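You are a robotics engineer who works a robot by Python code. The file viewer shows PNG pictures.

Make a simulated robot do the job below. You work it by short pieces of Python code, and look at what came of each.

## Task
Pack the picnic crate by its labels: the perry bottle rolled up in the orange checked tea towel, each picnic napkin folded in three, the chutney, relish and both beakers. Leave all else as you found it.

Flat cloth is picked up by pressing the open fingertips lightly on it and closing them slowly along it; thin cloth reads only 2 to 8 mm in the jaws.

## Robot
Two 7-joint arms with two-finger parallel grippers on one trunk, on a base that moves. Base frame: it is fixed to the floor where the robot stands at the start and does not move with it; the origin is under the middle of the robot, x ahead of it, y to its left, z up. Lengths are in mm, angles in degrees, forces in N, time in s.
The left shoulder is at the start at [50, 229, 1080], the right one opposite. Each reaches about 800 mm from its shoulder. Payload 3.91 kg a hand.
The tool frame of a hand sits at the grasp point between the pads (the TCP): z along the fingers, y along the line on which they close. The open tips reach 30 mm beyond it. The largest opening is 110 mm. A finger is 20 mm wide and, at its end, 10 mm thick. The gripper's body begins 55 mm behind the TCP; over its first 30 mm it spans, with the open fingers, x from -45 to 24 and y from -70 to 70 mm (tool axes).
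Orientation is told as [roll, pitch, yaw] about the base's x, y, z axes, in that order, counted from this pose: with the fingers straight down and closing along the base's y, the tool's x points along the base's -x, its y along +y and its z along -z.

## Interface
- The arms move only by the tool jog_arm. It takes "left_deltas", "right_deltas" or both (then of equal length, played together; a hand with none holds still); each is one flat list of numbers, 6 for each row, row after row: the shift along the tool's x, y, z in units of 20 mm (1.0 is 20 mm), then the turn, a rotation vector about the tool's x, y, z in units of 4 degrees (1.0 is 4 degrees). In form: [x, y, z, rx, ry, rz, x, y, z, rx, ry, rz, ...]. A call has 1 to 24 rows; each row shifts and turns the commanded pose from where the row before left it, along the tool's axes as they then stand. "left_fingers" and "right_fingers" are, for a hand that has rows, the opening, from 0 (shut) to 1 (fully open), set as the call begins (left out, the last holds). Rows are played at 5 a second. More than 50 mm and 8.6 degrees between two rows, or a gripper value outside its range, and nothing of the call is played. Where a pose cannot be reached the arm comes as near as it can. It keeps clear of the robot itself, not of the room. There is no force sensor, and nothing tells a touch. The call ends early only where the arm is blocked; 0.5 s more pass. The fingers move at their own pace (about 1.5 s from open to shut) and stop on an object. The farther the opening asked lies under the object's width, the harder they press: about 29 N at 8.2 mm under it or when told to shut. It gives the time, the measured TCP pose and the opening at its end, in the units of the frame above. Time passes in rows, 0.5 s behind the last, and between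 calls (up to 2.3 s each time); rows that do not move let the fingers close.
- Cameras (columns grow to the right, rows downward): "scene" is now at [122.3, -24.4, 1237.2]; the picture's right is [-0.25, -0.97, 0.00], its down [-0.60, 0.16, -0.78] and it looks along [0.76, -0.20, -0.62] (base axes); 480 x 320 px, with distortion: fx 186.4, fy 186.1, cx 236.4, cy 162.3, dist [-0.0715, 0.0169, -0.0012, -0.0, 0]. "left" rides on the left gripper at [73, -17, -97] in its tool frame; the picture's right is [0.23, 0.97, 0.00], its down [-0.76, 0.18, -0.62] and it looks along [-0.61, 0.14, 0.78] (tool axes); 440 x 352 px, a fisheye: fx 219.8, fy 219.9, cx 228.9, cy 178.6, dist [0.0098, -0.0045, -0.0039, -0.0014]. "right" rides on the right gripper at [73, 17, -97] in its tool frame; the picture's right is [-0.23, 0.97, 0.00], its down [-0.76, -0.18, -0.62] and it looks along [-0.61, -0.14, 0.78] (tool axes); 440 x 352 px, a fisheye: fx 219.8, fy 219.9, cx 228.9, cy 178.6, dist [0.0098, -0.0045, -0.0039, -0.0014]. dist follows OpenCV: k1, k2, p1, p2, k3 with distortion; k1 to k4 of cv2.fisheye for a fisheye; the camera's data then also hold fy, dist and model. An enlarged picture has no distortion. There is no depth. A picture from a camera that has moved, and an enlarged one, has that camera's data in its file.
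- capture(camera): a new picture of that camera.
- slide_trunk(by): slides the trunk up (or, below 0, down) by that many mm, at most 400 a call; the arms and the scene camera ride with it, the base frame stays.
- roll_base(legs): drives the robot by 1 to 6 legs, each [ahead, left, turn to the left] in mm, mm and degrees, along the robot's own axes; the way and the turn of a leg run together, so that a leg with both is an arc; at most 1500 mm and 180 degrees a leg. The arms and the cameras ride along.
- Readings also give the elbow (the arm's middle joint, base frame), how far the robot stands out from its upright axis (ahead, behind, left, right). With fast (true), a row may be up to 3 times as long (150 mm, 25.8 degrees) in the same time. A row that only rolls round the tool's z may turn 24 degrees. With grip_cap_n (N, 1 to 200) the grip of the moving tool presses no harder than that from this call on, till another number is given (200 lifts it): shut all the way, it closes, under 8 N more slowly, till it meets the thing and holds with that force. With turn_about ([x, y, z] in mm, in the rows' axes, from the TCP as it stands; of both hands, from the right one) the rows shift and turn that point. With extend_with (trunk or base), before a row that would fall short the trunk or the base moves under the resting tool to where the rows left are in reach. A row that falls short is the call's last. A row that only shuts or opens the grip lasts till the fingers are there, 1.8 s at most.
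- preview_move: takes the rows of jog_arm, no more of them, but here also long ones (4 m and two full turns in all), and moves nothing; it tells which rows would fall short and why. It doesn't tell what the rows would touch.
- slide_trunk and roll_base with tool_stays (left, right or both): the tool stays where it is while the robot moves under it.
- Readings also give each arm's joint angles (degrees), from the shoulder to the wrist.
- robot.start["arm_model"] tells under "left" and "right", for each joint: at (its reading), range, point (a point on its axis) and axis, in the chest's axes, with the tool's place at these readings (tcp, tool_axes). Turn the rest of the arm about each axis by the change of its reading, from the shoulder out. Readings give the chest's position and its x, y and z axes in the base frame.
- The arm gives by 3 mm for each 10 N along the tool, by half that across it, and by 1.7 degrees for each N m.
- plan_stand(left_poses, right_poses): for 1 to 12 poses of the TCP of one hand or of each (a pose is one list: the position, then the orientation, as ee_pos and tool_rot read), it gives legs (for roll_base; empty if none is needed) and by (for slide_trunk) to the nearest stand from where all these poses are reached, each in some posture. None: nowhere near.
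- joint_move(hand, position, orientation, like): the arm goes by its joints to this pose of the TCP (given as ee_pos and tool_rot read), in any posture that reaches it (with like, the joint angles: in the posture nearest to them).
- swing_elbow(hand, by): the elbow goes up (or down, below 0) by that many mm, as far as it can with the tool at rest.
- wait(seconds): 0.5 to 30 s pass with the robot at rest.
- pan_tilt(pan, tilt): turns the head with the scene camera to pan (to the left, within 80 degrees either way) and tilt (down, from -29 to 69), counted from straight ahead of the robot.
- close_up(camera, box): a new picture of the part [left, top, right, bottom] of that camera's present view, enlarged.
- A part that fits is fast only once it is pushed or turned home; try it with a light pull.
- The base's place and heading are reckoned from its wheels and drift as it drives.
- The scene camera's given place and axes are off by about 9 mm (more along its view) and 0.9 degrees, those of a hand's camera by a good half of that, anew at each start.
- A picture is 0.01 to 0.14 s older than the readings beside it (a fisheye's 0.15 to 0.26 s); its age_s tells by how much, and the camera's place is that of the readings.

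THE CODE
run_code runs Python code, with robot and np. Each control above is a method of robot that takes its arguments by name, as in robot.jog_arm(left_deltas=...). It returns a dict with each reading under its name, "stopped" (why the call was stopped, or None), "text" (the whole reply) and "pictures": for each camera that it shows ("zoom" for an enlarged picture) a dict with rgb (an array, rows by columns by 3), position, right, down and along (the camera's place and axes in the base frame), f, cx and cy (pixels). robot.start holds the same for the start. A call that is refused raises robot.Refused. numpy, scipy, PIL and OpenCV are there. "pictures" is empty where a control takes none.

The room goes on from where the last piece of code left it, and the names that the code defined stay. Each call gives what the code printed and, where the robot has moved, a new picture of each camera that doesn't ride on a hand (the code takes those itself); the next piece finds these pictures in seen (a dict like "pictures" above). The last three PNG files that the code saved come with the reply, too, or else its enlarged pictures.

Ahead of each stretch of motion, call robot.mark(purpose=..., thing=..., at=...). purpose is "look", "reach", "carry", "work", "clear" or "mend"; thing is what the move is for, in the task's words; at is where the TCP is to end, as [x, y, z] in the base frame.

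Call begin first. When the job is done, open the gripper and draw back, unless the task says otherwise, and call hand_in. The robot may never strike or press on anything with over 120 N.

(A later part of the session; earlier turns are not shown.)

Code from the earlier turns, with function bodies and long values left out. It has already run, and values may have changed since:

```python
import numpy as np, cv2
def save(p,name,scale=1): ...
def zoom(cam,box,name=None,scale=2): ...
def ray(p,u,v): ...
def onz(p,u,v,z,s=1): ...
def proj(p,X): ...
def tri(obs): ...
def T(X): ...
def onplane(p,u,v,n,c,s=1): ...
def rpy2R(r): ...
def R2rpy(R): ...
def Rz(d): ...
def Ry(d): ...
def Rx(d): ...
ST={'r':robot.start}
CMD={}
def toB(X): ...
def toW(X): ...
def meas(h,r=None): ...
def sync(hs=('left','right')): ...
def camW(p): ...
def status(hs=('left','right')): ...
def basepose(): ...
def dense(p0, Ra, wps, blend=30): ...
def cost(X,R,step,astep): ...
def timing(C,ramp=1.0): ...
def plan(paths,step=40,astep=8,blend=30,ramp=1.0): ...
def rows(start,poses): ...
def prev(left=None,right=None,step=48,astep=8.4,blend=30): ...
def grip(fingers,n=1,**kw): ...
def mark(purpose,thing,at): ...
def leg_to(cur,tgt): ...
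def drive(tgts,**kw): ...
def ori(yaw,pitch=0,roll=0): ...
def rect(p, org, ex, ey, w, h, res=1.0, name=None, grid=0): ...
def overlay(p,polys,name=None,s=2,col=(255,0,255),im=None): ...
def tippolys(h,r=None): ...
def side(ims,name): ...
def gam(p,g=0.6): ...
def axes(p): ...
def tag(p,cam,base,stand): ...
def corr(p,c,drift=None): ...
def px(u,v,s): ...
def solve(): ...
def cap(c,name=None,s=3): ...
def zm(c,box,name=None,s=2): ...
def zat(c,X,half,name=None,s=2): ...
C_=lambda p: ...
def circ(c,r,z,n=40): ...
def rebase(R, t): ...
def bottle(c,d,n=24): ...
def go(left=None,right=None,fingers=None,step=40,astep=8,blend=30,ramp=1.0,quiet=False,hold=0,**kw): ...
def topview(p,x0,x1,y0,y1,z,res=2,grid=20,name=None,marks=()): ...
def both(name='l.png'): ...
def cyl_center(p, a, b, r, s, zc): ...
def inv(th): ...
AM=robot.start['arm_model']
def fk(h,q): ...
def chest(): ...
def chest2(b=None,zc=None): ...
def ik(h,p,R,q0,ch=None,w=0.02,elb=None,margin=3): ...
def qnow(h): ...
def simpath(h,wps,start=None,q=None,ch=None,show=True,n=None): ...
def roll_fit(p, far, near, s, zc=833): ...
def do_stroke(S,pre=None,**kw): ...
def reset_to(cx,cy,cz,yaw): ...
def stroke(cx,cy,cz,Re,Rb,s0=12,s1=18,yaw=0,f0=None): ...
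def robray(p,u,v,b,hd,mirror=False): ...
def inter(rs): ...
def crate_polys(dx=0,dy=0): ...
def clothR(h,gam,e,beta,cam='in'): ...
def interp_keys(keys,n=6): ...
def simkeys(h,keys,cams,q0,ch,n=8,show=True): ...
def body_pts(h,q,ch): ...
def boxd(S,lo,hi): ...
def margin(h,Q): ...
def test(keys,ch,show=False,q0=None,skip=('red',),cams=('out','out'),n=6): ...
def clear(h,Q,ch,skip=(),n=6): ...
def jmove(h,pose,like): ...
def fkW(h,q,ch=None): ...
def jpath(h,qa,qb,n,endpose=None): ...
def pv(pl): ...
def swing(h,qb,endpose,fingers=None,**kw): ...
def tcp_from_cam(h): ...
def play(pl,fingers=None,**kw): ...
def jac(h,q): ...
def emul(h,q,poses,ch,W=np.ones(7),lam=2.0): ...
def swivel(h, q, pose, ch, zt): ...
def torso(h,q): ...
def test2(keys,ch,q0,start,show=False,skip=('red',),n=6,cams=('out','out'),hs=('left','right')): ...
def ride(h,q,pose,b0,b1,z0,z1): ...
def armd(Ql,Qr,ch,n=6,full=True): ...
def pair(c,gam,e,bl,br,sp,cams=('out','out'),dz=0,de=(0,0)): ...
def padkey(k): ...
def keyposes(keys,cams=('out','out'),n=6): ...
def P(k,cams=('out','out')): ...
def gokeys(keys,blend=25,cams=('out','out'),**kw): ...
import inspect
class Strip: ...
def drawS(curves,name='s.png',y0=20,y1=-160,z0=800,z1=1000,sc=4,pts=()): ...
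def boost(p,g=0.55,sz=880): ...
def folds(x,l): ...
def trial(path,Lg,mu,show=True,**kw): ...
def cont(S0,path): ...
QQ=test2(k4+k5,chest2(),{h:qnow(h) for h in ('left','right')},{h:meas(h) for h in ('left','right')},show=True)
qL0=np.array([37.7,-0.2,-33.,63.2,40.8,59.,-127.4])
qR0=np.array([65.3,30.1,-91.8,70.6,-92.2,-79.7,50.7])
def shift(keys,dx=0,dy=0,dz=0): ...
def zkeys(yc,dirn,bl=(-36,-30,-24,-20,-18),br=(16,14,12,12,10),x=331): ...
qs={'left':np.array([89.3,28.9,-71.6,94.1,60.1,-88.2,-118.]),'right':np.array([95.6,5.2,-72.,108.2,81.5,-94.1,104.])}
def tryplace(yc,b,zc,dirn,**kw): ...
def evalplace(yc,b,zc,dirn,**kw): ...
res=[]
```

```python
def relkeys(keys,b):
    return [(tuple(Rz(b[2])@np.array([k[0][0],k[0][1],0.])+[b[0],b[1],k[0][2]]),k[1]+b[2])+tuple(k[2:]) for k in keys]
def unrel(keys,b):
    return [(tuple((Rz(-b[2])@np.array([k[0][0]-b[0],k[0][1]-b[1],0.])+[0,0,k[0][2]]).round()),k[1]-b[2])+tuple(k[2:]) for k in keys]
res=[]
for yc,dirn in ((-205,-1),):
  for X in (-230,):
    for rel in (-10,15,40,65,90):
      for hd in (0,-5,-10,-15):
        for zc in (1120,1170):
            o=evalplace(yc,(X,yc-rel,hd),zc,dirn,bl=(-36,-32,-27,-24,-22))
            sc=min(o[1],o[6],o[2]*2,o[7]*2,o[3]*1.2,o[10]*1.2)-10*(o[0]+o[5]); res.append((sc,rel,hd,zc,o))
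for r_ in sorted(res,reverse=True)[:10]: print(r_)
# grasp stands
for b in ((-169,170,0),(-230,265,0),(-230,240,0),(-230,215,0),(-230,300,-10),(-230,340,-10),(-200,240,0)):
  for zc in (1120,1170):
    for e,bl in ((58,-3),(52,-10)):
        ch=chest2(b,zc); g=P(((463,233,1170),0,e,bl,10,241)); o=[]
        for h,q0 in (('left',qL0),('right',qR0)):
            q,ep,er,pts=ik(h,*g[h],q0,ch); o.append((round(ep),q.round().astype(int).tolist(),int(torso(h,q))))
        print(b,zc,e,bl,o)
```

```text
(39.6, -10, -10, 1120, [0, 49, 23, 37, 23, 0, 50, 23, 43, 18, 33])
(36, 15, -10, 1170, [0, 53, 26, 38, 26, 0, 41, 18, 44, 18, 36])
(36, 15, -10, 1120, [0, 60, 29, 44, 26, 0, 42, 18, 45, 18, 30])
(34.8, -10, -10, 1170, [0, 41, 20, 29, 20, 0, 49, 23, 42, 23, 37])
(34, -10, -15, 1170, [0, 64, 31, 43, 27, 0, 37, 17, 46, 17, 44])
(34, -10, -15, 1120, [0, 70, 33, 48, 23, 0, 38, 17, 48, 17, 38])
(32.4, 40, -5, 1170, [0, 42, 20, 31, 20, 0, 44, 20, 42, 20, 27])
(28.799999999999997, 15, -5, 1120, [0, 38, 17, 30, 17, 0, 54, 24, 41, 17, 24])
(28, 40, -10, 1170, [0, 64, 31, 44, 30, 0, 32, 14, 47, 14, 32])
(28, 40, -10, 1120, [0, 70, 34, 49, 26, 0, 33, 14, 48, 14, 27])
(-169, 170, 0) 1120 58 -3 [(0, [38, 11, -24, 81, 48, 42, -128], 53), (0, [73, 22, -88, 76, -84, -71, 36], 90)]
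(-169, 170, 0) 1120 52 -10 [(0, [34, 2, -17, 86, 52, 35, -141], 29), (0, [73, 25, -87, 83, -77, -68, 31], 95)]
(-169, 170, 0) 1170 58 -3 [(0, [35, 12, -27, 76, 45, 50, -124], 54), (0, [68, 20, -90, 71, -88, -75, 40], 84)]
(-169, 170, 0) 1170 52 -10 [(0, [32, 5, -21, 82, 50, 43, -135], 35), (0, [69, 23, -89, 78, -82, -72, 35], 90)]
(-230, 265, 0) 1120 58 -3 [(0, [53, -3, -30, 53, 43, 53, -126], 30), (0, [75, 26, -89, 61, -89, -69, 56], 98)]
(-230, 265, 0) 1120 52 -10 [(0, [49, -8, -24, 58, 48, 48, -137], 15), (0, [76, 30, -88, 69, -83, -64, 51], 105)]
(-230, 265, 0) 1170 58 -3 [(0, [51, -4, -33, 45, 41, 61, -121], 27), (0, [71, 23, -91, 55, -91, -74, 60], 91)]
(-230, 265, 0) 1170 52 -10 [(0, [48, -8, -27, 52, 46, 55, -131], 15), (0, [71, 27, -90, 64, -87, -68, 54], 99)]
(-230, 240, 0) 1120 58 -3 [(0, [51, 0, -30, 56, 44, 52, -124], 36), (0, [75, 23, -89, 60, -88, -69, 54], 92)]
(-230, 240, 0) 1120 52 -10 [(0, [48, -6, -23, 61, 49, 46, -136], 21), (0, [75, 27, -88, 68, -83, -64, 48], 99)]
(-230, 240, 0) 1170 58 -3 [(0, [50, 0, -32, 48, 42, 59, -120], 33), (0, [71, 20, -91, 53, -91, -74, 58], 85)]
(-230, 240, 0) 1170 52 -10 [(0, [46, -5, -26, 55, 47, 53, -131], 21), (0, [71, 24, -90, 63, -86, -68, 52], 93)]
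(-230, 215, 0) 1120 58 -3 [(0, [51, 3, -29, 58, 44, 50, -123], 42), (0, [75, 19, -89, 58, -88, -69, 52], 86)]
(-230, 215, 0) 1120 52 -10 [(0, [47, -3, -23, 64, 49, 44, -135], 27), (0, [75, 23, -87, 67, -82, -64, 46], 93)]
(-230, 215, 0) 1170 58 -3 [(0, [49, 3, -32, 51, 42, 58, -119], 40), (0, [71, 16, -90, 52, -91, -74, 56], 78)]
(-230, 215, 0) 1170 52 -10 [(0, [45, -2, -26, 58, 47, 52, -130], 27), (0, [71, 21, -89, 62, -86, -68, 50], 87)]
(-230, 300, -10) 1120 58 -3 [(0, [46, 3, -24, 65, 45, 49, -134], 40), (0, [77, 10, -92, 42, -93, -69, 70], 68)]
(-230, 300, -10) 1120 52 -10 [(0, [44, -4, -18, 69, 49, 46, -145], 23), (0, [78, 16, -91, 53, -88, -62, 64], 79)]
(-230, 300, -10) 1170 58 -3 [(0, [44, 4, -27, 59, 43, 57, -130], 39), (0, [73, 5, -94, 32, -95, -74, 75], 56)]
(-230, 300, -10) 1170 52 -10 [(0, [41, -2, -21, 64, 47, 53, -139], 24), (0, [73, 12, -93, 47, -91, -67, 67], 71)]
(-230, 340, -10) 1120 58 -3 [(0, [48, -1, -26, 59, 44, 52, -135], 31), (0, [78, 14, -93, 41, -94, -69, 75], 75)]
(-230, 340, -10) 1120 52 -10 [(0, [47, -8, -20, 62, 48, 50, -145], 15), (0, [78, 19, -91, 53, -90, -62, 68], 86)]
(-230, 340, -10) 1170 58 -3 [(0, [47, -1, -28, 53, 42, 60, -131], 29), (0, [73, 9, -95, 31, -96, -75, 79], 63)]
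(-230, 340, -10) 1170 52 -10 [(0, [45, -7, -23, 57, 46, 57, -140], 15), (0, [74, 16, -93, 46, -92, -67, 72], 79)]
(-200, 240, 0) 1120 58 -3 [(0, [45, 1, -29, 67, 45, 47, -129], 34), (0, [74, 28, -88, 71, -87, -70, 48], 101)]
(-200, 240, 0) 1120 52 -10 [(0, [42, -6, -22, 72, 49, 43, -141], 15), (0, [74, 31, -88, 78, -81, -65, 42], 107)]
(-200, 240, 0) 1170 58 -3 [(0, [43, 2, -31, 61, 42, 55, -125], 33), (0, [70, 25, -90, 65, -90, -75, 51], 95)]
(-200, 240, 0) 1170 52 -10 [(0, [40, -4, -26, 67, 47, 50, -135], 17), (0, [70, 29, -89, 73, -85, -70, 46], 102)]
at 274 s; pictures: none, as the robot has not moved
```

```python
HS=('left','right')
def stage(keys,b,zc,q,start=None,label='',show=False,skip=('red','yel')):
    ch=chest2(b,zc); st=start or {h:(lambda f:(ch[1]@f[0]+ch[0],ch[1]@f[1]))(fk(h,q[h])) for h in HS}
    print('--',label); QQ=test2(keys,ch,q,st,skip=skip,show=show); return {h:QQ[h][-1] for h in HS}
bG=(-230,205,0); bP=(-230,-220,-10)
def zk2(yc,s,x=331,bl=(-36,-32,-27,-24,-22),br=(16,14,12,12,10)): return zkeys(yc,s,bl,br,x)
for zc in (1210,1165):
    print('=====',zc)
    g=((463,233,1170),0,52,-7,10,241); ch=chest2(bG,zc)
    q={h:ik(h,*P(g)[h],q0,ch)[0] for h,q0 in (('left',qL0),('right',qR0))}
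    pull=[((370,225,1180),0,44,3,12,237),((255,215,1165),-4,35,14,16,234)]
    q=stage(pull,bG,zc,q,label='pull')
    flip=relkeys([((560,10,1155),-12,0,26,24,232),((560,10,1145),-15,-35,22,24,232),((525,25,1135),-28,-68,0,20,232),((520,90,1130),-56,-85,-20,18,232,0,-8)],bP)+[((318,-135,1120),-90,-90,-34,16,236,2,-12)]
    q=stage(flip+zk2(-204,-1),bP,zc,q,label='flip+Z',show=(zc==1210))
```

```text
===== 1210
-- pull
left err 0 jump 5 torso 46 margin [ 67.  32. 124.  20. 105.  87.  28.] {}
right err 0 jump 6 torso 114 margin [105.  58.  55.  17.  86.  41. 142.] {}
  arms (161, 0.0, (16, 16))
-- flip+Z
left err 0 jump 10 torso 41 margin [ 87.  22.  78.  30. 111.   2.  37.] {'rail': (17, 4.3, 13), 'wallL': (7, 0.0, 0), 'roll': (0, 0.0, 0), 'floor': (16, 9.0, 10)}
     0 [  25.    6.    2.  114.   51.  -59. -117.] [ 13.   2. 940.]
     1 [ 46.   9.  -4. 105.  43. -95. -89.] [  99.    3. 1013.]
     2 [  73.   18.  -35.   84.   53. -113.  -76.] [ 159.   29. 1136.]
     3 [  83.   17.  -52.   71.   49. -112. -108.] [ 168.   17. 1186.]
     4 [  78.   29.  -54.   84.   48.  -96. -130.] [ 153.   85. 1164.]
     5 [  74.   27.  -57.   82.   43.  -90. -128.] [ 153.   73. 1143.]
     6 [  74.   22.  -58.   75.   43.  -90. -128.] [ 158.   44. 1141.]
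     7 [  73.    8.  -62.   58.   40.  -84. -128.] [ 157.  -29. 1127.]
     8 [  63.   22.  -61.   65.   43.  -78. -133.] [ 139.   50. 1087.]
     9 [  66.   -1.  -69.   32.   36.  -71. -135.] [ 136.  -76. 1090.]
right err 0 jump 9 torso 31 margin [84. 14. 65. 12. 86.  7. 92.] {'divB': (15, 9.0, 11), 'roll': (18, 9.0, 12), 'floor': (16, 9.0, 10)}
     0 [ 70.  47. -81. 131. -12. -71.  -5.] [ -49. -702. 1137.]
     1 [ 81.  44. -70. 126.  40. -80.  -9.] [ -23. -692. 1180.]
     2 [  85.   31.  -61.  116.   70. -102.   10.] [  24. -646. 1196.]
     3 [  84.   13.  -59.  104.   78. -107.   51.] [  71. -558. 1187.]
     4 [  85.   -9.  -64.   88.   69. -103.   80.] [  90. -444. 1194.]
     5 [ 80.  -4. -67.  91.  66. -99.  78.] [  87. -469. 1166.]
     6 [ 78.   1. -68.  94.  67. -99.  76.] [  82. -493. 1152.]
     7 [ 71.  12. -73.  99.  64. -96.  71.] [  60. -548. 1116.]
     8 [ 66.  -5. -81.  82.  55. -88.  74.] [  65. -456. 1087.]
     9 [ 58.   9. -82.  87.  54. -77.  68.] [  36. -527. 1051.]
  arms (27, 4.0, (3, 23))
===== 1165
-- pull
left err 0 jump 6 torso 16 margin [ 69.  22. 129.  15. 105.  96.  21.] {'floor': (27, 0.0, 0)}
right err 0 jump 6 torso 117 margin [101.  60.  58.  13.  91.  42. 146.] {}
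  arms (161, 0.0, (16, 16))
-- flip+Z
left err 0 jump 9 torso 25 margin [ 79.  21.  74.  29. 104.   2.  40.] {'rail': (17, 4.3, 13), 'wallL': (-6, 0.0, 0), 'roll': (-29, 0.0, 0), 'floor': (16, 9.0, 10)}
right err 0 jump 9 torso 34 margin [77. 14. 64. 12. 81.  5. 92.] {'divB': (15, 9.0, 11), 'roll': (18, 9.0, 12), 'floor': (16, 9.0, 10)}
  arms (27, 4.0, (3, 23))
at 274 s; pictures: none, as the robot has not moved
```

```python
bN=basepose(); chN=chest2()
gY=((463,233,1170),0,52,-7,10,241); chG=chest2(bG,1210)
qG={h:ik(h,*P(gY)[h],q0,chG)[0] for h,q0 in (('left',qL0),('right',qR0))}
preY=((400,233,1110),0,48,-5,10,241)
qP=stage([preY],bG,1210,qG,label='back to pre'); print({h:(qG[h].round(),qP[h].round()) for h in HS})
endN=P(relkeys(unrel([preY],bG),bN)[0])
paths={h:jpath(h,qnow(h),qP[h],16,endN[h]) for h in HS}
QQ={}
for h in HS:
    X,R=dense(*CMD[h],[(p,R,0) for p,R in paths[h]]); pp=[(X[i],R[i].as_matrix()) for i in range(50,len(X),50)]
    Q,E=emul(h,qnow(h),pp,chN); QQ[h]=Q
    print(h,'err',E.max().round(),'jump',np.abs(np.diff(Q,axis=0)).max().round(),'torso',int(min(torso(h,q) for q in Q)),margin(h,Q).round(),clear(h,Q,chN,('red',),4))
    for i in range(3,len(Q),8): print('   ',Q[i].round(),pp[i][0].round(),pp[i][1][:,2].round(1))
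    print('   end',Q[-1].round())
print(armd(QQ['left'],QQ['right'],chN,4))
```

```text
-- back to pre
Traceback (most recent call last):
  File "code116", line 5, in <module>
    qP=stage([preY],bG,1210,qG,label='back to pre'); print({h:(qG[h].round(),qP[h].round()) for h in HS})
  File "code115", line 5, in stage
    print('--',label); QQ=test2(keys,ch,q,st,skip=skip,show=show); return {h:QQ[h][-1] for h in HS}
                          ~~~~~^^^^^^^^^^^^^^^^^^^^^^^^^^^^^^^^^^
  File "code79", line 23, in test2
    print(h,'err %.0f jump %.0f torso %.0f'%(E.max(),np.abs(np.diff(Q,axis=0)).max(),min(torso(h,q) for q in Q)),'margin',margin(h,Q).round(),clear(h,Q,ch,skip,n))
                                                     ~~~~~~~~~~~~~~~~~~~~~~~~~~~~~^^
ValueError: zero-size array to reduction operation maximum which has no identity
at 274 s; pictures: none, as the robot has not moved
```

```python
qP=stage([gY,preY],bG,1210,qG,label='back to pre'); print({h:(qG[h].round(),qP[h].round()) for h in HS})
endN=P(relkeys(unrel([preY],bG),bN)[0])
def testpaths(paths,q0,start,ch,skip=('red',),every=8):
    QQ={}
    for h in paths:
        X,R=dense(*start[h],[(p,R,0) for p,R in paths[h]]); pp=[(X[i],R[i].as_matrix()) for i in range(50,len(X),50)]
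        Q,E=emul(h,q0[h],pp,ch); QQ[h]=Q
        print(h,'err',E.max().round(),'jump',np.abs(np.diff(Q,axis=0)).max().round(),'torso',int(min(torso(h,q) for q in Q)),margin(h,Q).round(),clear(h,Q,ch,skip,4))
        if every:
            for i in range(3,len(Q),every): print('   ',Q[i].round(),pp[i][0].round(),pp[i][1][:,2].round(1))
        print('   end',Q[-1].round())
    if len(QQ)==2: print('arms',armd(QQ['left'],QQ['right'],ch,4))
    return {h:QQ[h][-1] for h in QQ}
paths={h:jpath(h,qnow(h),qP[h],16,endN[h]) for h in HS}
qE=testpaths(paths,{h:qnow(h) for h in HS},CMD,chN)
```

```text
-- back to pre
left err 0 jump 4 torso 34 margin [ 94.  25. 118.  52. 118.  60.  44.] {}
right err 0 jump 4 torso 78 margin [102.  40.  55.  53.  76.  39. 119.] {}
  arms (145, 0.0, (16, 16))
{'left': (array([  44.,    2.,  -29.,   54.,   45.,   55., -123.]), array([  28.,    6.,  -29.,   72.,   46.,   52., -128.])), 'right': (array([ 68.,  17., -91.,  55., -88., -72.,  53.]), array([ 60.,  24., -92.,  72., -87., -76.,  43.]))}
left err 0.0 jump 2.0 torso 36 [ 93.  28.  68.  69. 104.  38.  45.] {'wallL': (26, 15.8, 5), 'roll': (39, 15.8, 3)}
    [  73.   17.  -77.   71.   60.  -71. -127.] [449. -77. 960.] [ 0.4 -0.2 -0.9]
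    [  68.   16.  -72.   71.   59.  -54. -127.] [ 463. -133.  968.] [ 0.5 -0.4 -0.8]
    [  63.   15.  -67.   71.   57.  -37. -125.] [ 474. -171.  992.] [ 0.6 -0.6 -0.5]
    [  57.   14.  -61.   71.   53.  -20. -123.] [ 484. -185. 1024.] [ 0.7 -0.7 -0.2]
    [  49.   12.  -52.   72.   47.   -5. -122.] [ 491. -173. 1057.] [ 0.7 -0.7  0.1]
    [  42.    9.  -43.   72.   45.   10. -124.] [ 492. -137. 1082.] [ 0.8 -0.5  0.3]
    [  36.    7.  -36.   72.   45.   26. -126.] [ 483.  -83. 1096.] [ 0.8 -0.3  0.5]
    [  30.    6.  -31.   72.   44.   43. -127.] [ 459.  -17. 1094.] [ 0.7 -0.   0.7]
   end [  27.    5.  -28.   72.   44.   51. -127.]
right err 0.0 jump 3.0 torso 57 [76. 27.  2. 43. 99. 10. 74.] {}
    [ 81.   5. -93. 100.  59. -85.  96.] [246. -52. 963.] [ 0.3  0.1 -0.9]
    [  84.    7. -100.   96.   44.  -80.   94.] [324. -74. 969.] [ 0.6  0.  -0.8]
    [  87.    8. -107.   92.   30.  -79.   94.] [ 388. -108.  986.] [ 0.8 -0.  -0.6]
    [  90.    9. -115.   89.   16.  -80.   94.] [ 435. -146. 1011.] [ 0.9 -0.1 -0.3]
    [  92.    8. -124.   85.    4.  -85.   92.] [ 463. -181. 1040.] [ 1.  -0.2 -0. ]
    [  94.    7. -134.   81.   -6.  -92.   88.] [ 473. -209. 1067.] [ 1.  -0.2  0.3]
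    [  94.    4. -144.   78.  -14. -100.   82.] [ 468. -224. 1086.] [ 0.9 -0.1  0.5]
    [  90.    8. -146.   74.  -32. -104.   65.] [ 452. -228. 1092.] [0.7 0.1 0.7]
   end [  88.    9. -146.   72.  -42. -105.   56.]
arms (-26, 7.8, (16, 12))
at 274 s; pictures: none, as the robot has not moved
```

```python
preN=relkeys(unrel([preY],bG),bN)[0]; print(preN)
for un in ([((325,-70,1010),-60,-82,-16,16,240,0,-6),((350,-100,1060),-28,-62,4,20,245),((400,-110,1090),-12,-30,22,22,245),((425,-105,1105),-5,5,20,18,245),preN],
           [((335,-80,1010),-50,-75,-10,16,245,0,-4),((400,-110,1080),-15,-32,20,22,250),((430,-105,1105),-4,8,16,16,245),preN]):
    qE=stage(un,bN,1209,{h:qnow(h) for h in HS},start={h:meas(h) for h in HS},label='unwind',show=True,skip=('red',))
```

```text
((np.float64(460.85178416009717), np.float64(-101.25058054921342), np.float64(1110.0)), np.float64(0.09999999999999432), 48, -5, 10, 241)
-- unwind
left err 0 jump 14 torso -48 margin [80.  2. 75. 31. 94. 23. 74.] {'wallL': (13, 3.8, 0), 'roll': (7, 3.8, 1), 'yel': (13, 0.3, 13)}
     0 [ 80.  24. -72.  80.  63. -92. -98.] [ 168.  208. 1163.]
     1 [ 73.  37. -57.  94.  70. -85. -70.] [ 130.  272. 1144.]
     2 [ 54.  49. -47. 108.  60. -49. -65.] [  63.  323. 1095.]
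     3 [ 26.  37. -30. 111.   6. -22. -53.] [  8. 280. 991.]
     4 [ 23. -21.  11.  72. -20.  45. -90.] [ 14. -10. 950.]
right err 0 jump 11 torso 91 margin [ 72.  45.  37.  18.  89.  25. 106.] {}
     0 [ 89.  22. -86. 118.  75. -89.  66.] [ 177. -454. 1204.]
     1 [ 97.  37. -91. 124.  64. -83.  23.] [ 140. -528. 1242.]
     2 [  96.   45. -100.  125.   27.  -66.    8.] [ 114. -564. 1230.]
     3 [  84.   42. -107.  117.  -27.  -68.   18.] [ 122. -553. 1176.]
     4 [  71.   23. -110.   72.  -74.  -86.   45.] [ 156. -461. 1105.]
  arms (138, 0.0, (8, 16))
-- unwind
left err 0 jump 14 torso -48 margin [79.  2. 79. 31. 93. 26. 82.] {'wallL': (13, 2.7, 1), 'roll': (4, 2.7, 1), 'yel': (10, 0.0, 13)}
     0 [ 77.  28. -68.  81.  66. -89. -90.] [ 158.  227. 1153.]
     1 [ 56.  48. -48. 105.  63. -50. -69.] [  69.  319. 1096.]
     2 [ 23.  31. -27. 111.  -6. -23. -50.] [  2. 250. 967.]
     3 [ 23. -21.  11.  72. -20.  45. -90.] [ 14. -10. 950.]
right err 0 jump 10 torso 89 margin [ 69.  44.  29.  18.  91.  25. 119.] {}
     0 [ 92.  24. -90. 119.  73. -89.  53.] [ 172. -467. 1220.]
     1 [ 101.   42. -106.  126.   29.  -68.   15.] [ 120. -554. 1249.]
     2 [  89.   39. -115.  115.  -29.  -72.   25.] [ 135. -538. 1197.]
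     3 [  75.   21. -118.   72.  -68.  -90.   46.] [ 165. -453. 1124.]
  arms (148, 3.0, (16, 16))
at 274 s; pictures: none, as the robot has not moved
```

```python
def keypath(h,keys,start,n=16):
    X,R=dense(*start,[(*P(k)[h],60) for k in keys]); idx=np.linspace(0,len(X)-1,n+1).round().astype(int)[1:]
    return [(X[i],R[i].as_matrix()) for i in idx]
def jvia(h,qs_,n,endpose,start=None,ch=None):
    ch=ch or chest2(); qs_=np.array(qs_,float); t=np.linspace(0,1,len(qs_))
    from scipy.interpolate import CubicSpline
    Q=CubicSpline(t,qs_,bc_type='natural')(np.linspace(0,1,n+1)); PP=[(lambda f:(ch[1]@f[0]+ch[0],ch[1]@f[1]))(fk(h,q)) for q in Q]
    d0=(start or CMD[h])[0]-PP[0][0]; d1=endpose[0]-PP[-1][0]
    out=[(p+d0+(d1-d0)*i/n,R) for i,(p,R) in enumerate(PP)][1:]; out[-1]=endpose; return out
qa=qnow('left'); qm=(qa+qP['left'])/2+np.array([-2,14,2,12,0,0,0])
unR=[((325,-75,1000),-60,-82,-16,16,240,0,-6),((335,-110,1050),-28,-64,4,20,245),((370,-125,1085),-14,-32,22,24,245),((410,-115,1100),-6,5,20,20,245),preN]
paths={'left':jvia('left',[qa,qm,qP['left']],16,endN['left']),'right':keypath('right',unR,CMD['right'])}
qE=testpaths(paths,{h:qnow(h) for h in HS},CMD,chN)
```

```text
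left err 0.0 jump 2.0 torso 37 [ 94.  29.  68.  61. 104.  38.  44.] {'wallL': (26, 15.8, 5)}
    [  73.   20.  -77.   73.   60.  -71. -127.] [448. -61. 961.] [ 0.4 -0.1 -0.9]
    [  67.   24.  -71.   77.   59.  -53. -126.] [461. -85. 973.] [ 0.5 -0.4 -0.7]
    [  62.   27.  -66.   81.   57.  -36. -125.] [ 472.  -96. 1004.] [ 0.6 -0.6 -0.5]
    [  55.   28.  -59.   83.   52.  -20. -123.] [ 479.  -94. 1044.] [ 0.7 -0.7 -0.2]
    [  47.   25.  -50.   83.   47.   -5. -122.] [ 482.  -83. 1082.] [ 0.8 -0.6  0.1]
    [  40.   21.  -42.   82.   45.   10. -124.] [ 480.  -63. 1108.] [ 0.8 -0.5  0.4]
    [  35.   15.  -36.   78.   45.   26. -126.] [ 472.  -34. 1116.] [ 0.8 -0.3  0.6]
    [  30.    9.  -31.   75.   45.   43. -127.] [ 454.   -0. 1102.] [ 0.7 -0.1  0.7]
   end [  28.    6.  -29.   72.   45.   52. -128.]
right err 0.0 jump 5.0 torso 59 [73. 28. 37. 11. 90. 27. 76.] {}
    [ 82.   9. -90. 107.  69. -88.  89.] [207. -75. 984.] [ 0.2  0.1 -1. ]
    [ 87.  21. -88. 117.  73. -87.  67.] [ 217. -132. 1023.] [ 0.3  0.1 -1. ]
    [ 93.  31. -90. 124.  69. -86.  43.] [ 240. -185. 1055.] [ 0.4  0.1 -0.9]
    [ 97.  41. -93. 129.  58. -80.  22.] [ 272. -224. 1079.] [ 0.6  0.1 -0.8]
    [ 96.  47. -99. 132.  35. -72.  13.] [ 305. -243. 1094.] [ 0.8  0.2 -0.6]
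    [  90.   48. -104.  130.    2.  -68.   13.] [ 338. -247. 1099.] [ 0.9  0.2 -0.2]
    [  82.   44. -108.  118.  -33.  -68.   20.] [ 374. -242. 1096.] [1.  0.2 0.1]
    [  74.   32. -109.   92.  -64.  -79.   36.] [ 419. -232. 1091.] [0.8 0.2 0.6]
   end [  71.   23. -110.   72.  -74.  -86.   45.]
arms (71, 0.0, (2, 24))
at 274 s; pictures: none, as the robot has not moved
```

```python
mark('reach','yellow napkin',(400,233,1110))
r=go(left=[(p,R,0) for p,R in paths['left']],right=[(p,R,0) for p,R in paths['right']],step=45,astep=8.3,fingers={'left':26,'right':26})
b=zat('scene',np.array([330,-70,815.]),60,'z.png',3)
r=drive([bG]); status()
```

```text
t=279.2 left pos [ 443.4   15.3 1088. ] rpy [137.8  -3.8 -86.4] err [ 2.8 -1.3  0.2] [-0.1  0.1  0.1] w 25.8 q [  26.9    4.4  -26.3   72.2   42.5   50.4 -126.7] elb [ 37.8 114.6 942.1]
t=279.2 right pos [ 442.5 -225.7 1087.3] rpy [-138.     7.5   96.9] err [ 1.2  1.3 -0.7] [-0.  -0.4  0.1] w 25.8 q [  70.3   21.8 -109.5   71.   -74.4  -86.    45.2] elb [ 156.5 -456.7 1104.3]
base [-230.3  203.6   -0.2] None [649.0, 295.0, 308.0, 399.0]
t=282.7 left pos [ 383.2  347.9 1088. ] rpy [137.7  -4.  -86.6] err [0. 0. 0.] [0. 0. 0.] w 25.8 q [  26.8    4.4  -26.3   72.2   42.4   50.5 -126.6] elb [-20.2 446.9 940.8]
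t=282.7 right pos [ 384.6  106.3 1086.6] rpy [-137.7    7.4   96.6] err [0. 0. 0.] [0. 0. 0.] w 25.8 q [  70.3   21.8 -109.5   71.2  -74.3  -86.    45. ] elb [  96.6 -126.3 1102.7]
at 283 s; pictures: scene, z.png
```

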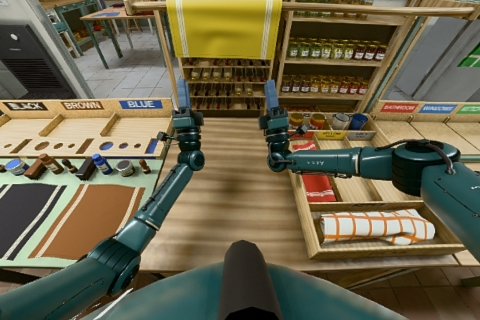

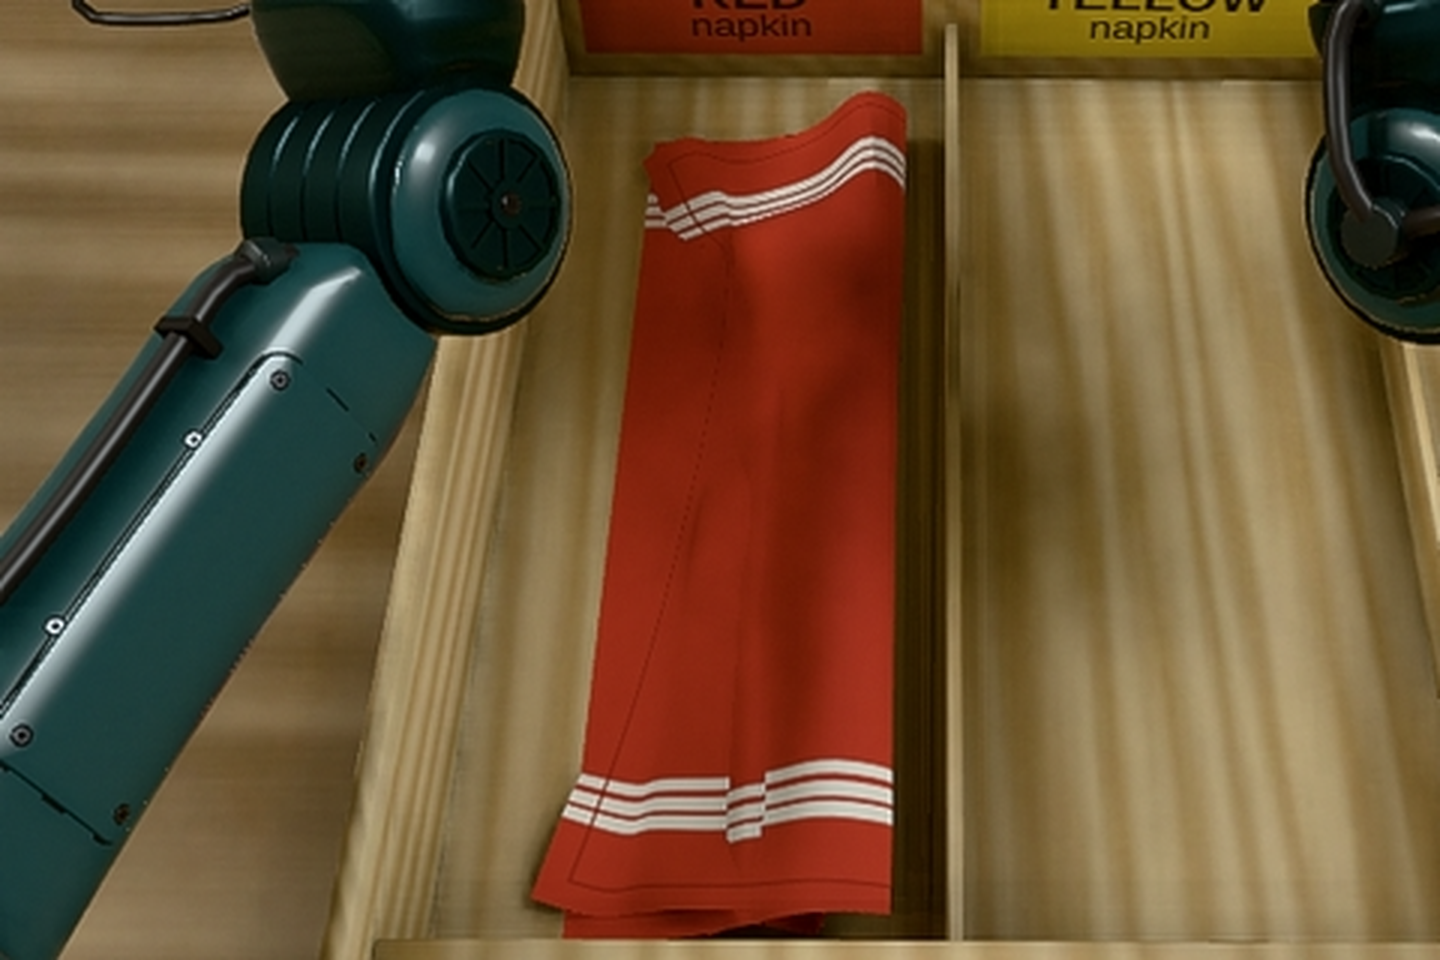

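```python
YL=np.array([468,372,1154.]);YR=np.array([468,94,1148.])
sL=zat('scene',YL,24);sR=zat('scene',YR,24)
hL=zat('left',YL,45);hR=zat('right',YR,45)
side([overlay(sL,[YL],None,880/480),overlay(sR,[YR],None,880/480)],'z.png')
side([overlay(hL,[YL]),overlay(hR,[YR])],'l.png')
p=cap('scene'); overlay(p,crate_polys(),'s.png',3)
```

```text
at 283 s; pictures: z.png, l.png, s.png
```

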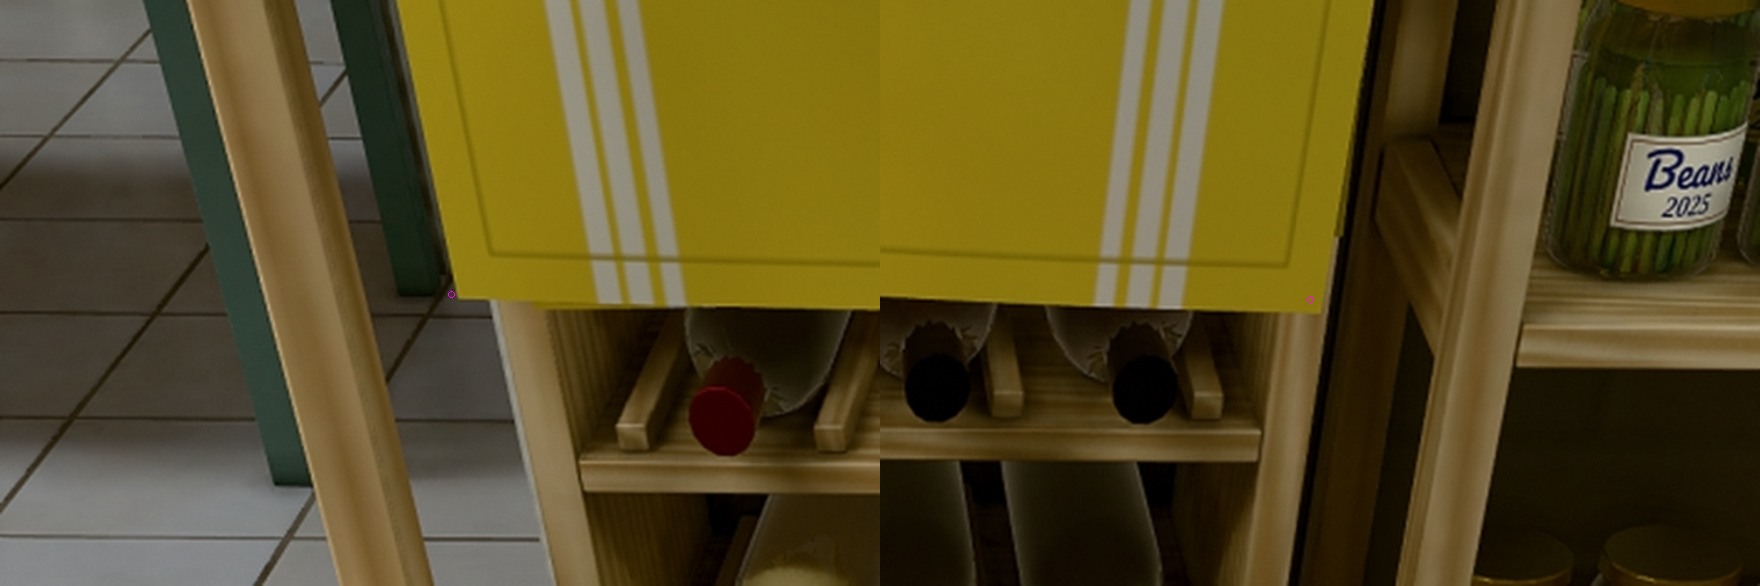

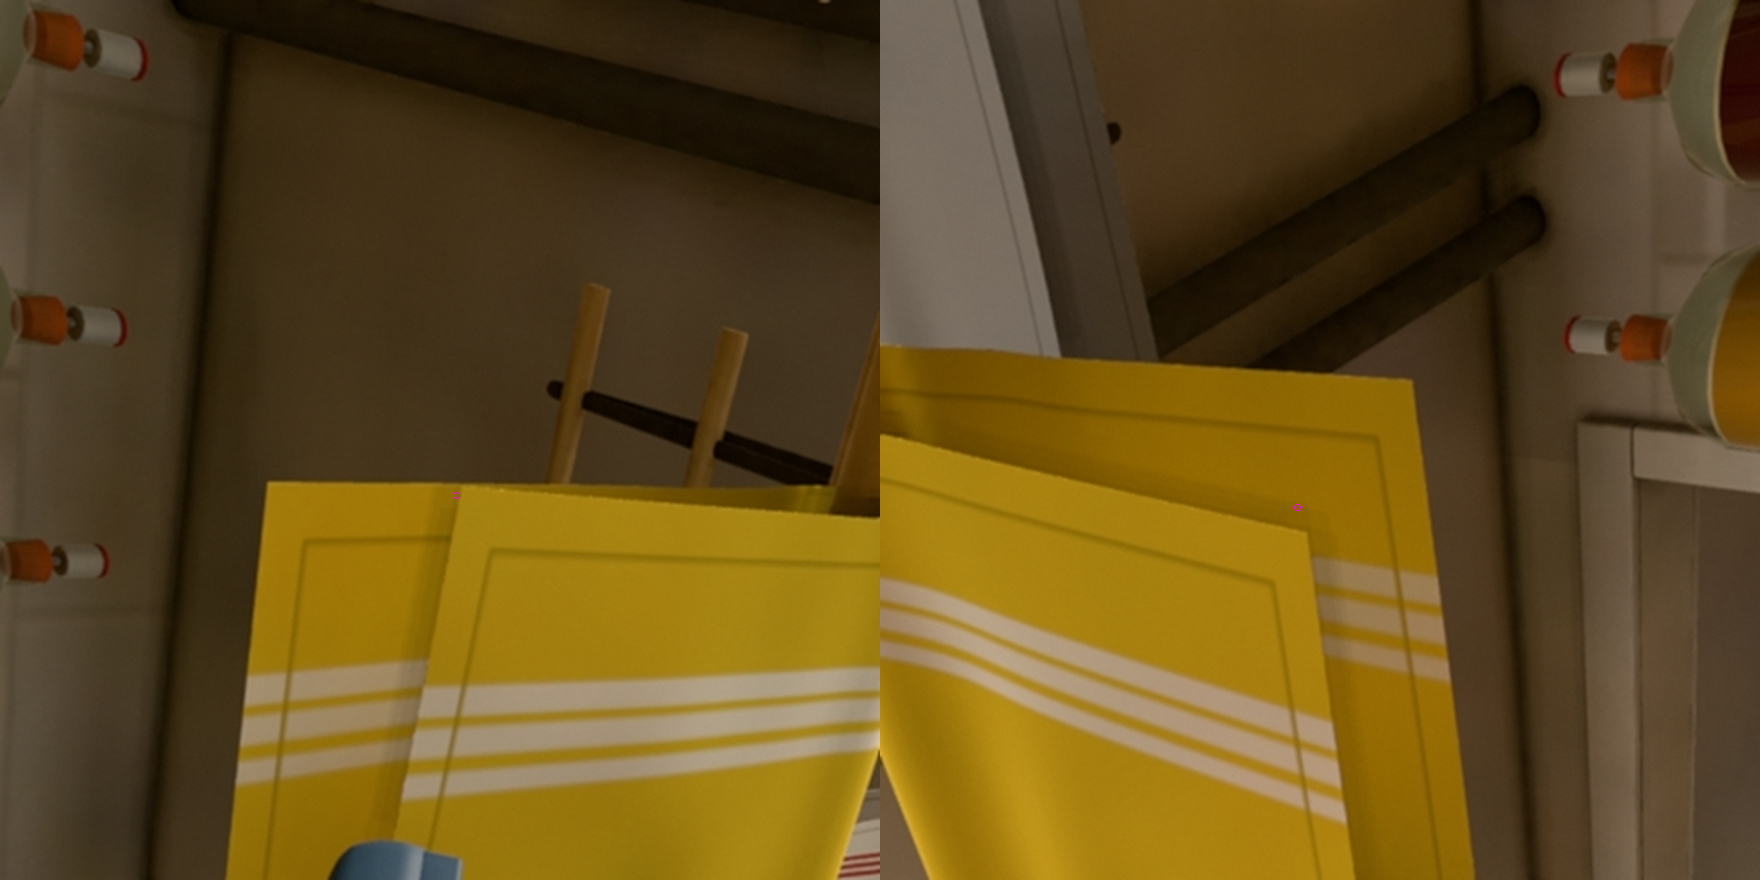

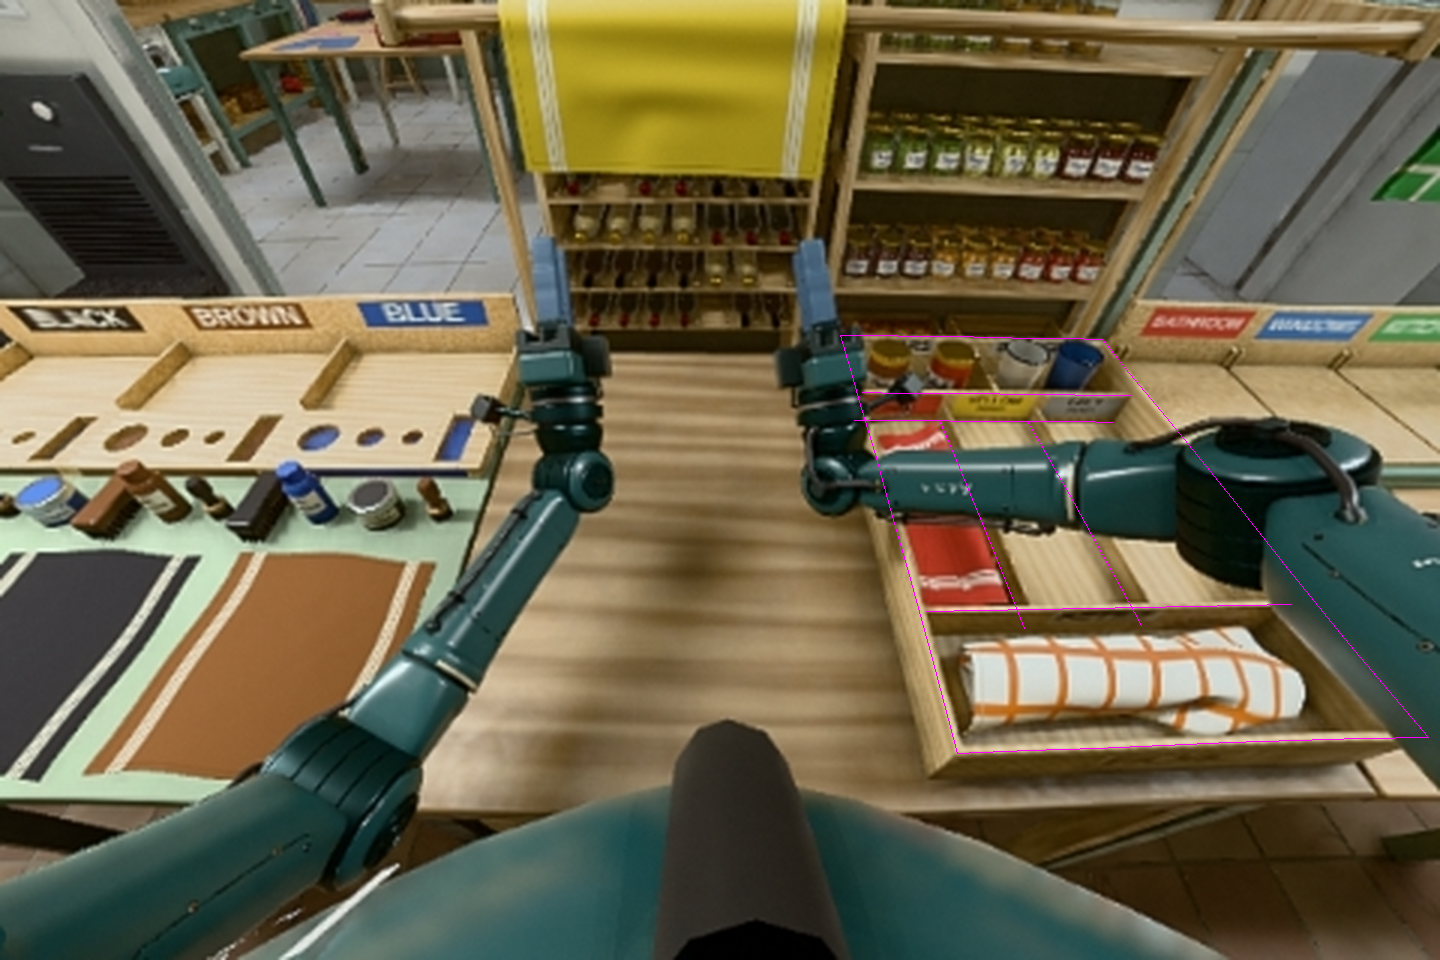

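```python
s_=880/480
FL=tri([(sL,457,298,s_),(hL,461,487,2)]);FR=tri([(sR,1320-880,313,s_),(hR,1306-880,532,2)])
BL=tri([(sL,532,309,s_),(hL,268,482,2)]);BR=tri([(sR,1339-880,236,s_),(hR,1412-880,380,2)])
for n_,t_ in (('FL',FL),('FR',FR),('BL',BL),('BR',BR)): print(n_,t_[0].round(1),t_[1])
print('width',np.linalg.norm(FL[0]-FR[0]))
def spc(bl,br,s0=241,b0=(-14,2),slack=0):
    d=21*(np.sin(np.radians([bl,br])).sum()-np.sin(np.radians(b0)).sum()); return round(s0-max(0,d)-slack,1)
bG=basepose(); yc0=233
gY=((463,yc0,1170),0,52,-14,2,241)
appr=[((447,yc0,1128),0,52,-14,2,241),gY]
def K_(c,gam,e,bl,br,dl=0,dr=0,slack=1.5): return (c,gam,e,bl,br,spc(bl,br,slack=slack),dl,dr)
pull=[K_((370,240,1180),-2,44,-6,6),K_((262,250,1165),-8,35,2,12)]
qq={h:qnow(h) for h in HS}
q=stage(appr,bG,1209,qq,start={h:meas(h) for h in HS},label='appr',show=True)
q=stage(pull,bG,1209,q,label='pull',show=True)
for fl in ([K_((560,45,1160),-15,0,14,24),K_((560,45,1155),-20,-35,12,24),K_((525,45,1150),-34,-68,-4,22),K_((520,70,1145),-58,-85,-22,20,0,-8),K_((520,80,1145),-80,-90,-32,20,2,-12)],
           [K_((560,80,1160),-15,0,8,24),K_((555,80,1155),-20,-35,6,24),K_((525,70,1150),-34,-68,-8,22),K_((520,70,1145),-58,-85,-22,20,0,-8),K_((520,80,1145),-80,-90,-32,20,2,-12)]):
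    q2=stage(relkeys(fl,bG),bG,1209,q,label='flip',show=True)
```

```text
FL [ 467.9  372.1 1153.9] [1.0, 1.0]
FR [ 465.8   93.9 1145.9] [1.7, 1.7]
BL [ 490.4  366.1 1144.9] [0.9, 0.9]
BR [ 490.4   87.8 1149.6] [1.6, 1.6]
width 278.3321747429661
-- appr
left err 0 jump 1 torso 19 margin [106.  19. 123.  48. 120.  52.  47.] {}
     0 [  40.   -4.  -24.   50.   42.   63. -123.] [ 34. 404. 986.]
     1 [  44.   -4.  -23.   51.   44.   58. -125.] [  48.  401. 1000.]
right err 0 jump 1 torso 65 margin [ 97.  33.  42.  48.  92.  28. 120.] {}
     0 [  69.   10. -105.   50.  -72.  -87.   52.] [ 105.  -64. 1094.]
     1 [  73.   11. -103.   52.  -70.  -83.   51.] [ 112.  -68. 1116.]
  arms (99, 0.0, (5, 5))
-- pull
left err 0 jump 5 torso 28 margin [ 67.  25. 128.  22. 106.  85.  28.] {}
     0 [  21.    2.  -19.   94.   50.   30. -140.] [-50. 437. 927.]
     1 [   1.    7.  -12.  122.   58.    6. -144.] [-157.  468.  901.]
right err 0 jump 6 torso 101 margin [ 95.  50.  40.  22. 100.  18. 145.] {}
     0 [  75.   27. -104.   93.  -64.  -86.   27.] [  92. -152. 1133.]
     1 [  72.   32. -107.  122.  -61.  -97.    3.] [  76. -175. 1119.]
  arms (133, 0.0, (16, 16))
-- flip
left err 0 jump 9 torso 15 margin [ 85.  18.  91.  27. 111.   2.  47.] {}
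     0 [  25.   -5.    9.  117.   39.  -64. -120.] [-29. 409. 938.]
     1 [  49.    1.    3.  105.   30. -103.  -99.] [  66.  441. 1019.]
     2 [  75.   18.  -35.   82.   53. -113.  -84.] [ 113.  518. 1150.]
     3 [  85.   13.  -52.   69.   47. -112. -109.] [ 126.  487. 1195.]
     4 [  84.   15.  -56.   75.   46. -101. -125.] [ 124.  494. 1189.]
right err 0 jump 9 torso 60 margin [85. 27. 57. 15. 89.  2. 91.] {}
     0 [ 79.  36. -90. 129. -10. -83.  -1.] [  75. -194. 1161.]
     1 [ 84.  32. -71. 123.  37. -92.  -1.] [  91. -173. 1187.]
     2 [  84.   23.  -57.  115.   65. -110.   18.] [ 110. -132. 1187.]
     3 [  81.   13.  -52.  108.   75. -113.   53.] [ 122.  -81. 1173.]
     4 [  80.    4.  -54.  107.   69. -113.   81.] [ 127.  -34. 1168.]
  arms (53, 4.0, (3, 23))
-- flip
left err 0 jump 10 torso 12 margin [ 85.  17.  91.  25. 112.   2.  47.] {}
     0 [  25.   -6.   13.  119.   36.  -64. -120.] [-32. 404. 937.]
     1 [  48.    2.    6.  108.   25. -105. -102.] [  64.  442. 1016.]
     2 [  75.   22.  -37.   85.   52. -113.  -84.] [ 108.  535. 1150.]
     3 [  85.   13.  -52.   69.   47. -112. -109.] [ 126.  487. 1195.]
     4 [  84.   15.  -56.   75.   46. -101. -125.] [ 124.  494. 1189.]
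right err 0 jump 8 torso 60 margin [86. 27. 59. 18. 89.  2. 91.] {}
     0 [ 78.  29. -88. 125. -11. -87.  -3.] [  92. -160. 1149.]
     1 [ 80.  23. -67. 121.  32. -98.  -3.] [ 107. -132. 1164.]
     2 [  81.   17.  -55.  112.   61. -113.   18.] [ 118. -101. 1175.]
     3 [  81.   13.  -52.  108.   75. -113.   53.] [ 122.  -80. 1172.]
     4 [  80.    4.  -54.  107.   69. -113.   81.] [ 127.  -34. 1168.]
  arms (53, 4.0, (3, 23))
at 283 s; pictures: none, as the robot has not moved
```

```python
gY=((461.5,233,1168),0,53,-14,2,243,0,0,8)
mark('reach','yellow napkin',(461.5,233,1168))
r=gokeys([((460,233,1128),0,53,-14,2,243,0,0,8),gY],step=16,astep=5,blend=14,hold=1)
both()
tl,tr=[meas(h)[0]+30*meas(h)[1][:,2] for h in HS]; print(tl.round(1),tr.round(1),np.linalg.norm(tl-tr))
```

```text
t=284.8 left pos [ 444.1  345.1 1147.8] rpy [142.2 -11.2 -81.4] err [ 0.2 -2.1 -1. ] [-0.1 -0.   0.1] w 25.8 q [  43.7   -4.5  -21.8   51.6   41.9   58.8 -124.6] elb [ 51.1 398.6 999.5]
t=284.8 right pos [ 442.8  109.9 1139. ] rpy [-143.2    1.8   91.2] err [-0.6 -0.5 -1.1] [-0.2 -0.2  0. ] w 25.8 q [  71.8   10.9 -102.5   50.6  -72.2  -83.5   51.9] elb [ 113.3  -66.  1108.4]
[ 461.6  352.4 1171.1] [ 460.8  111.1 1163. ] 241.50625686021914
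at 285 s; pictures: scene, l.png
```

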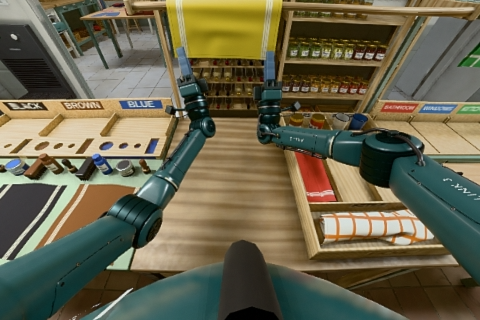

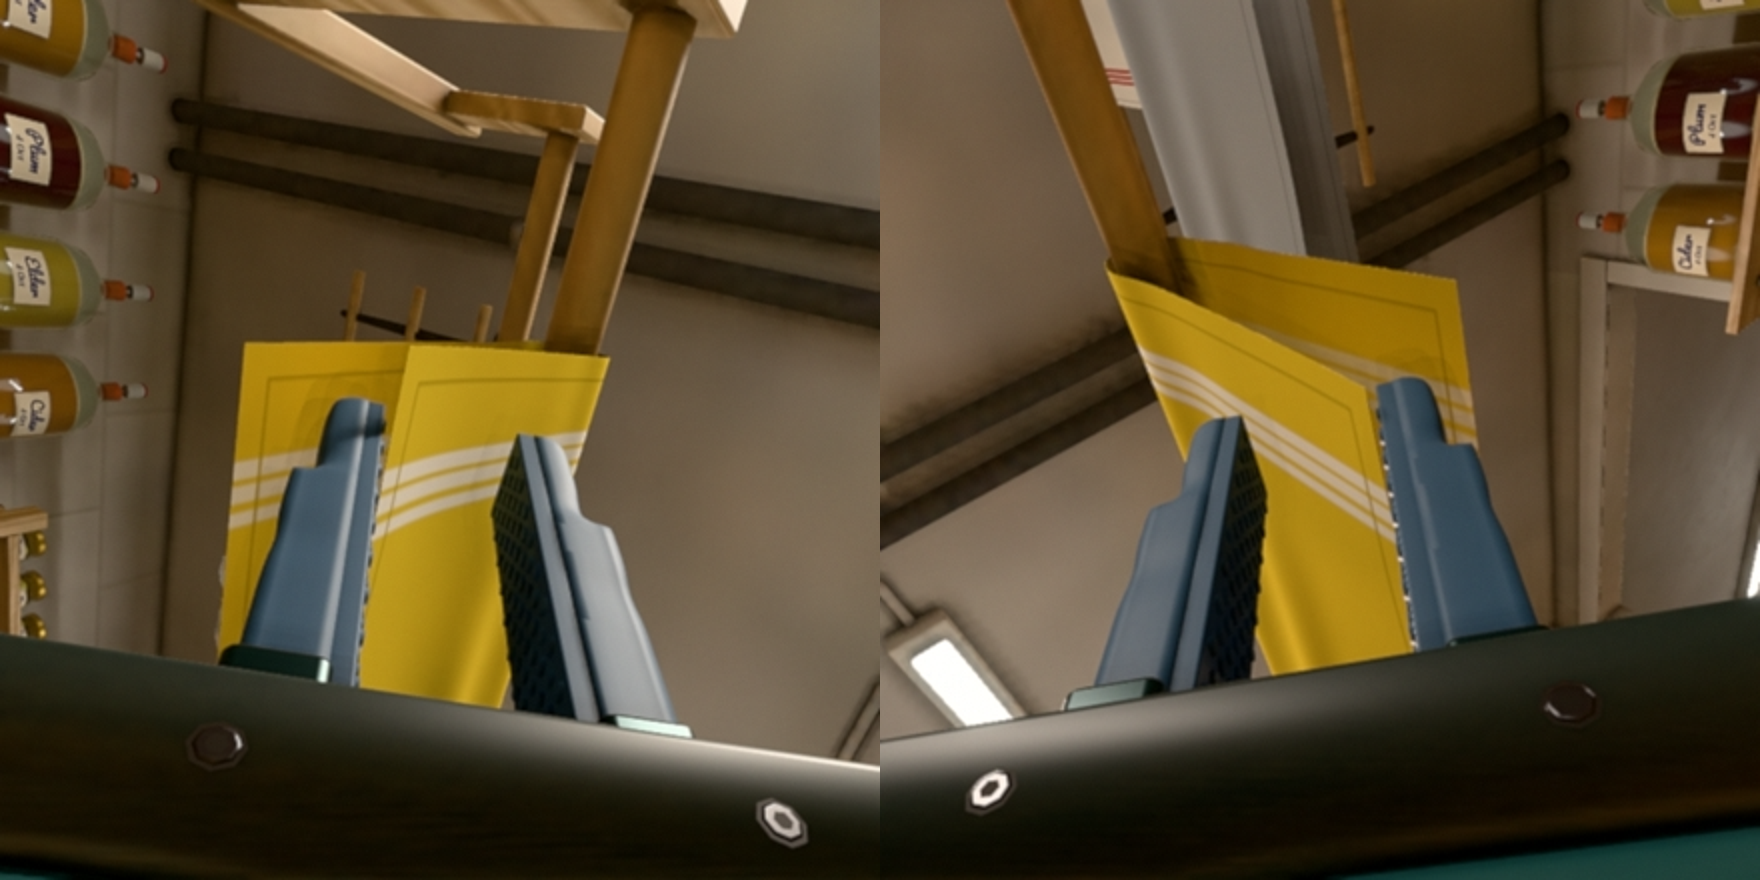

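```python
r=grip({'left':0,'right':0},n=2)
both()
z_=zat('scene',np.array([465,233,1170.]),66,'z.png',3)
```

```text
t=286.1 left pos [ 444.3  345.4 1147.9] rpy [142.2 -11.2 -81.4] err [ 0.3 -1.9 -0.9] [-0.1 -0.   0.1] w 1.9 q [  43.7   -4.5  -21.9   51.6   41.9   58.8 -124.5] elb [ 49.8 397.6 999.5]
t=286.1 right pos [ 442.7  110.  1138.9] rpy [-143.2    1.7   91.4] err [-0.7 -0.5 -1.2] [-0.1 -0.2  0.2] w 1.5 q [  71.8   10.9 -102.5   50.5  -72.2  -83.5   51.9] elb [ 113.3  -66.  1108.4]
at 288 s; pictures: scene, l.png, z.png
```

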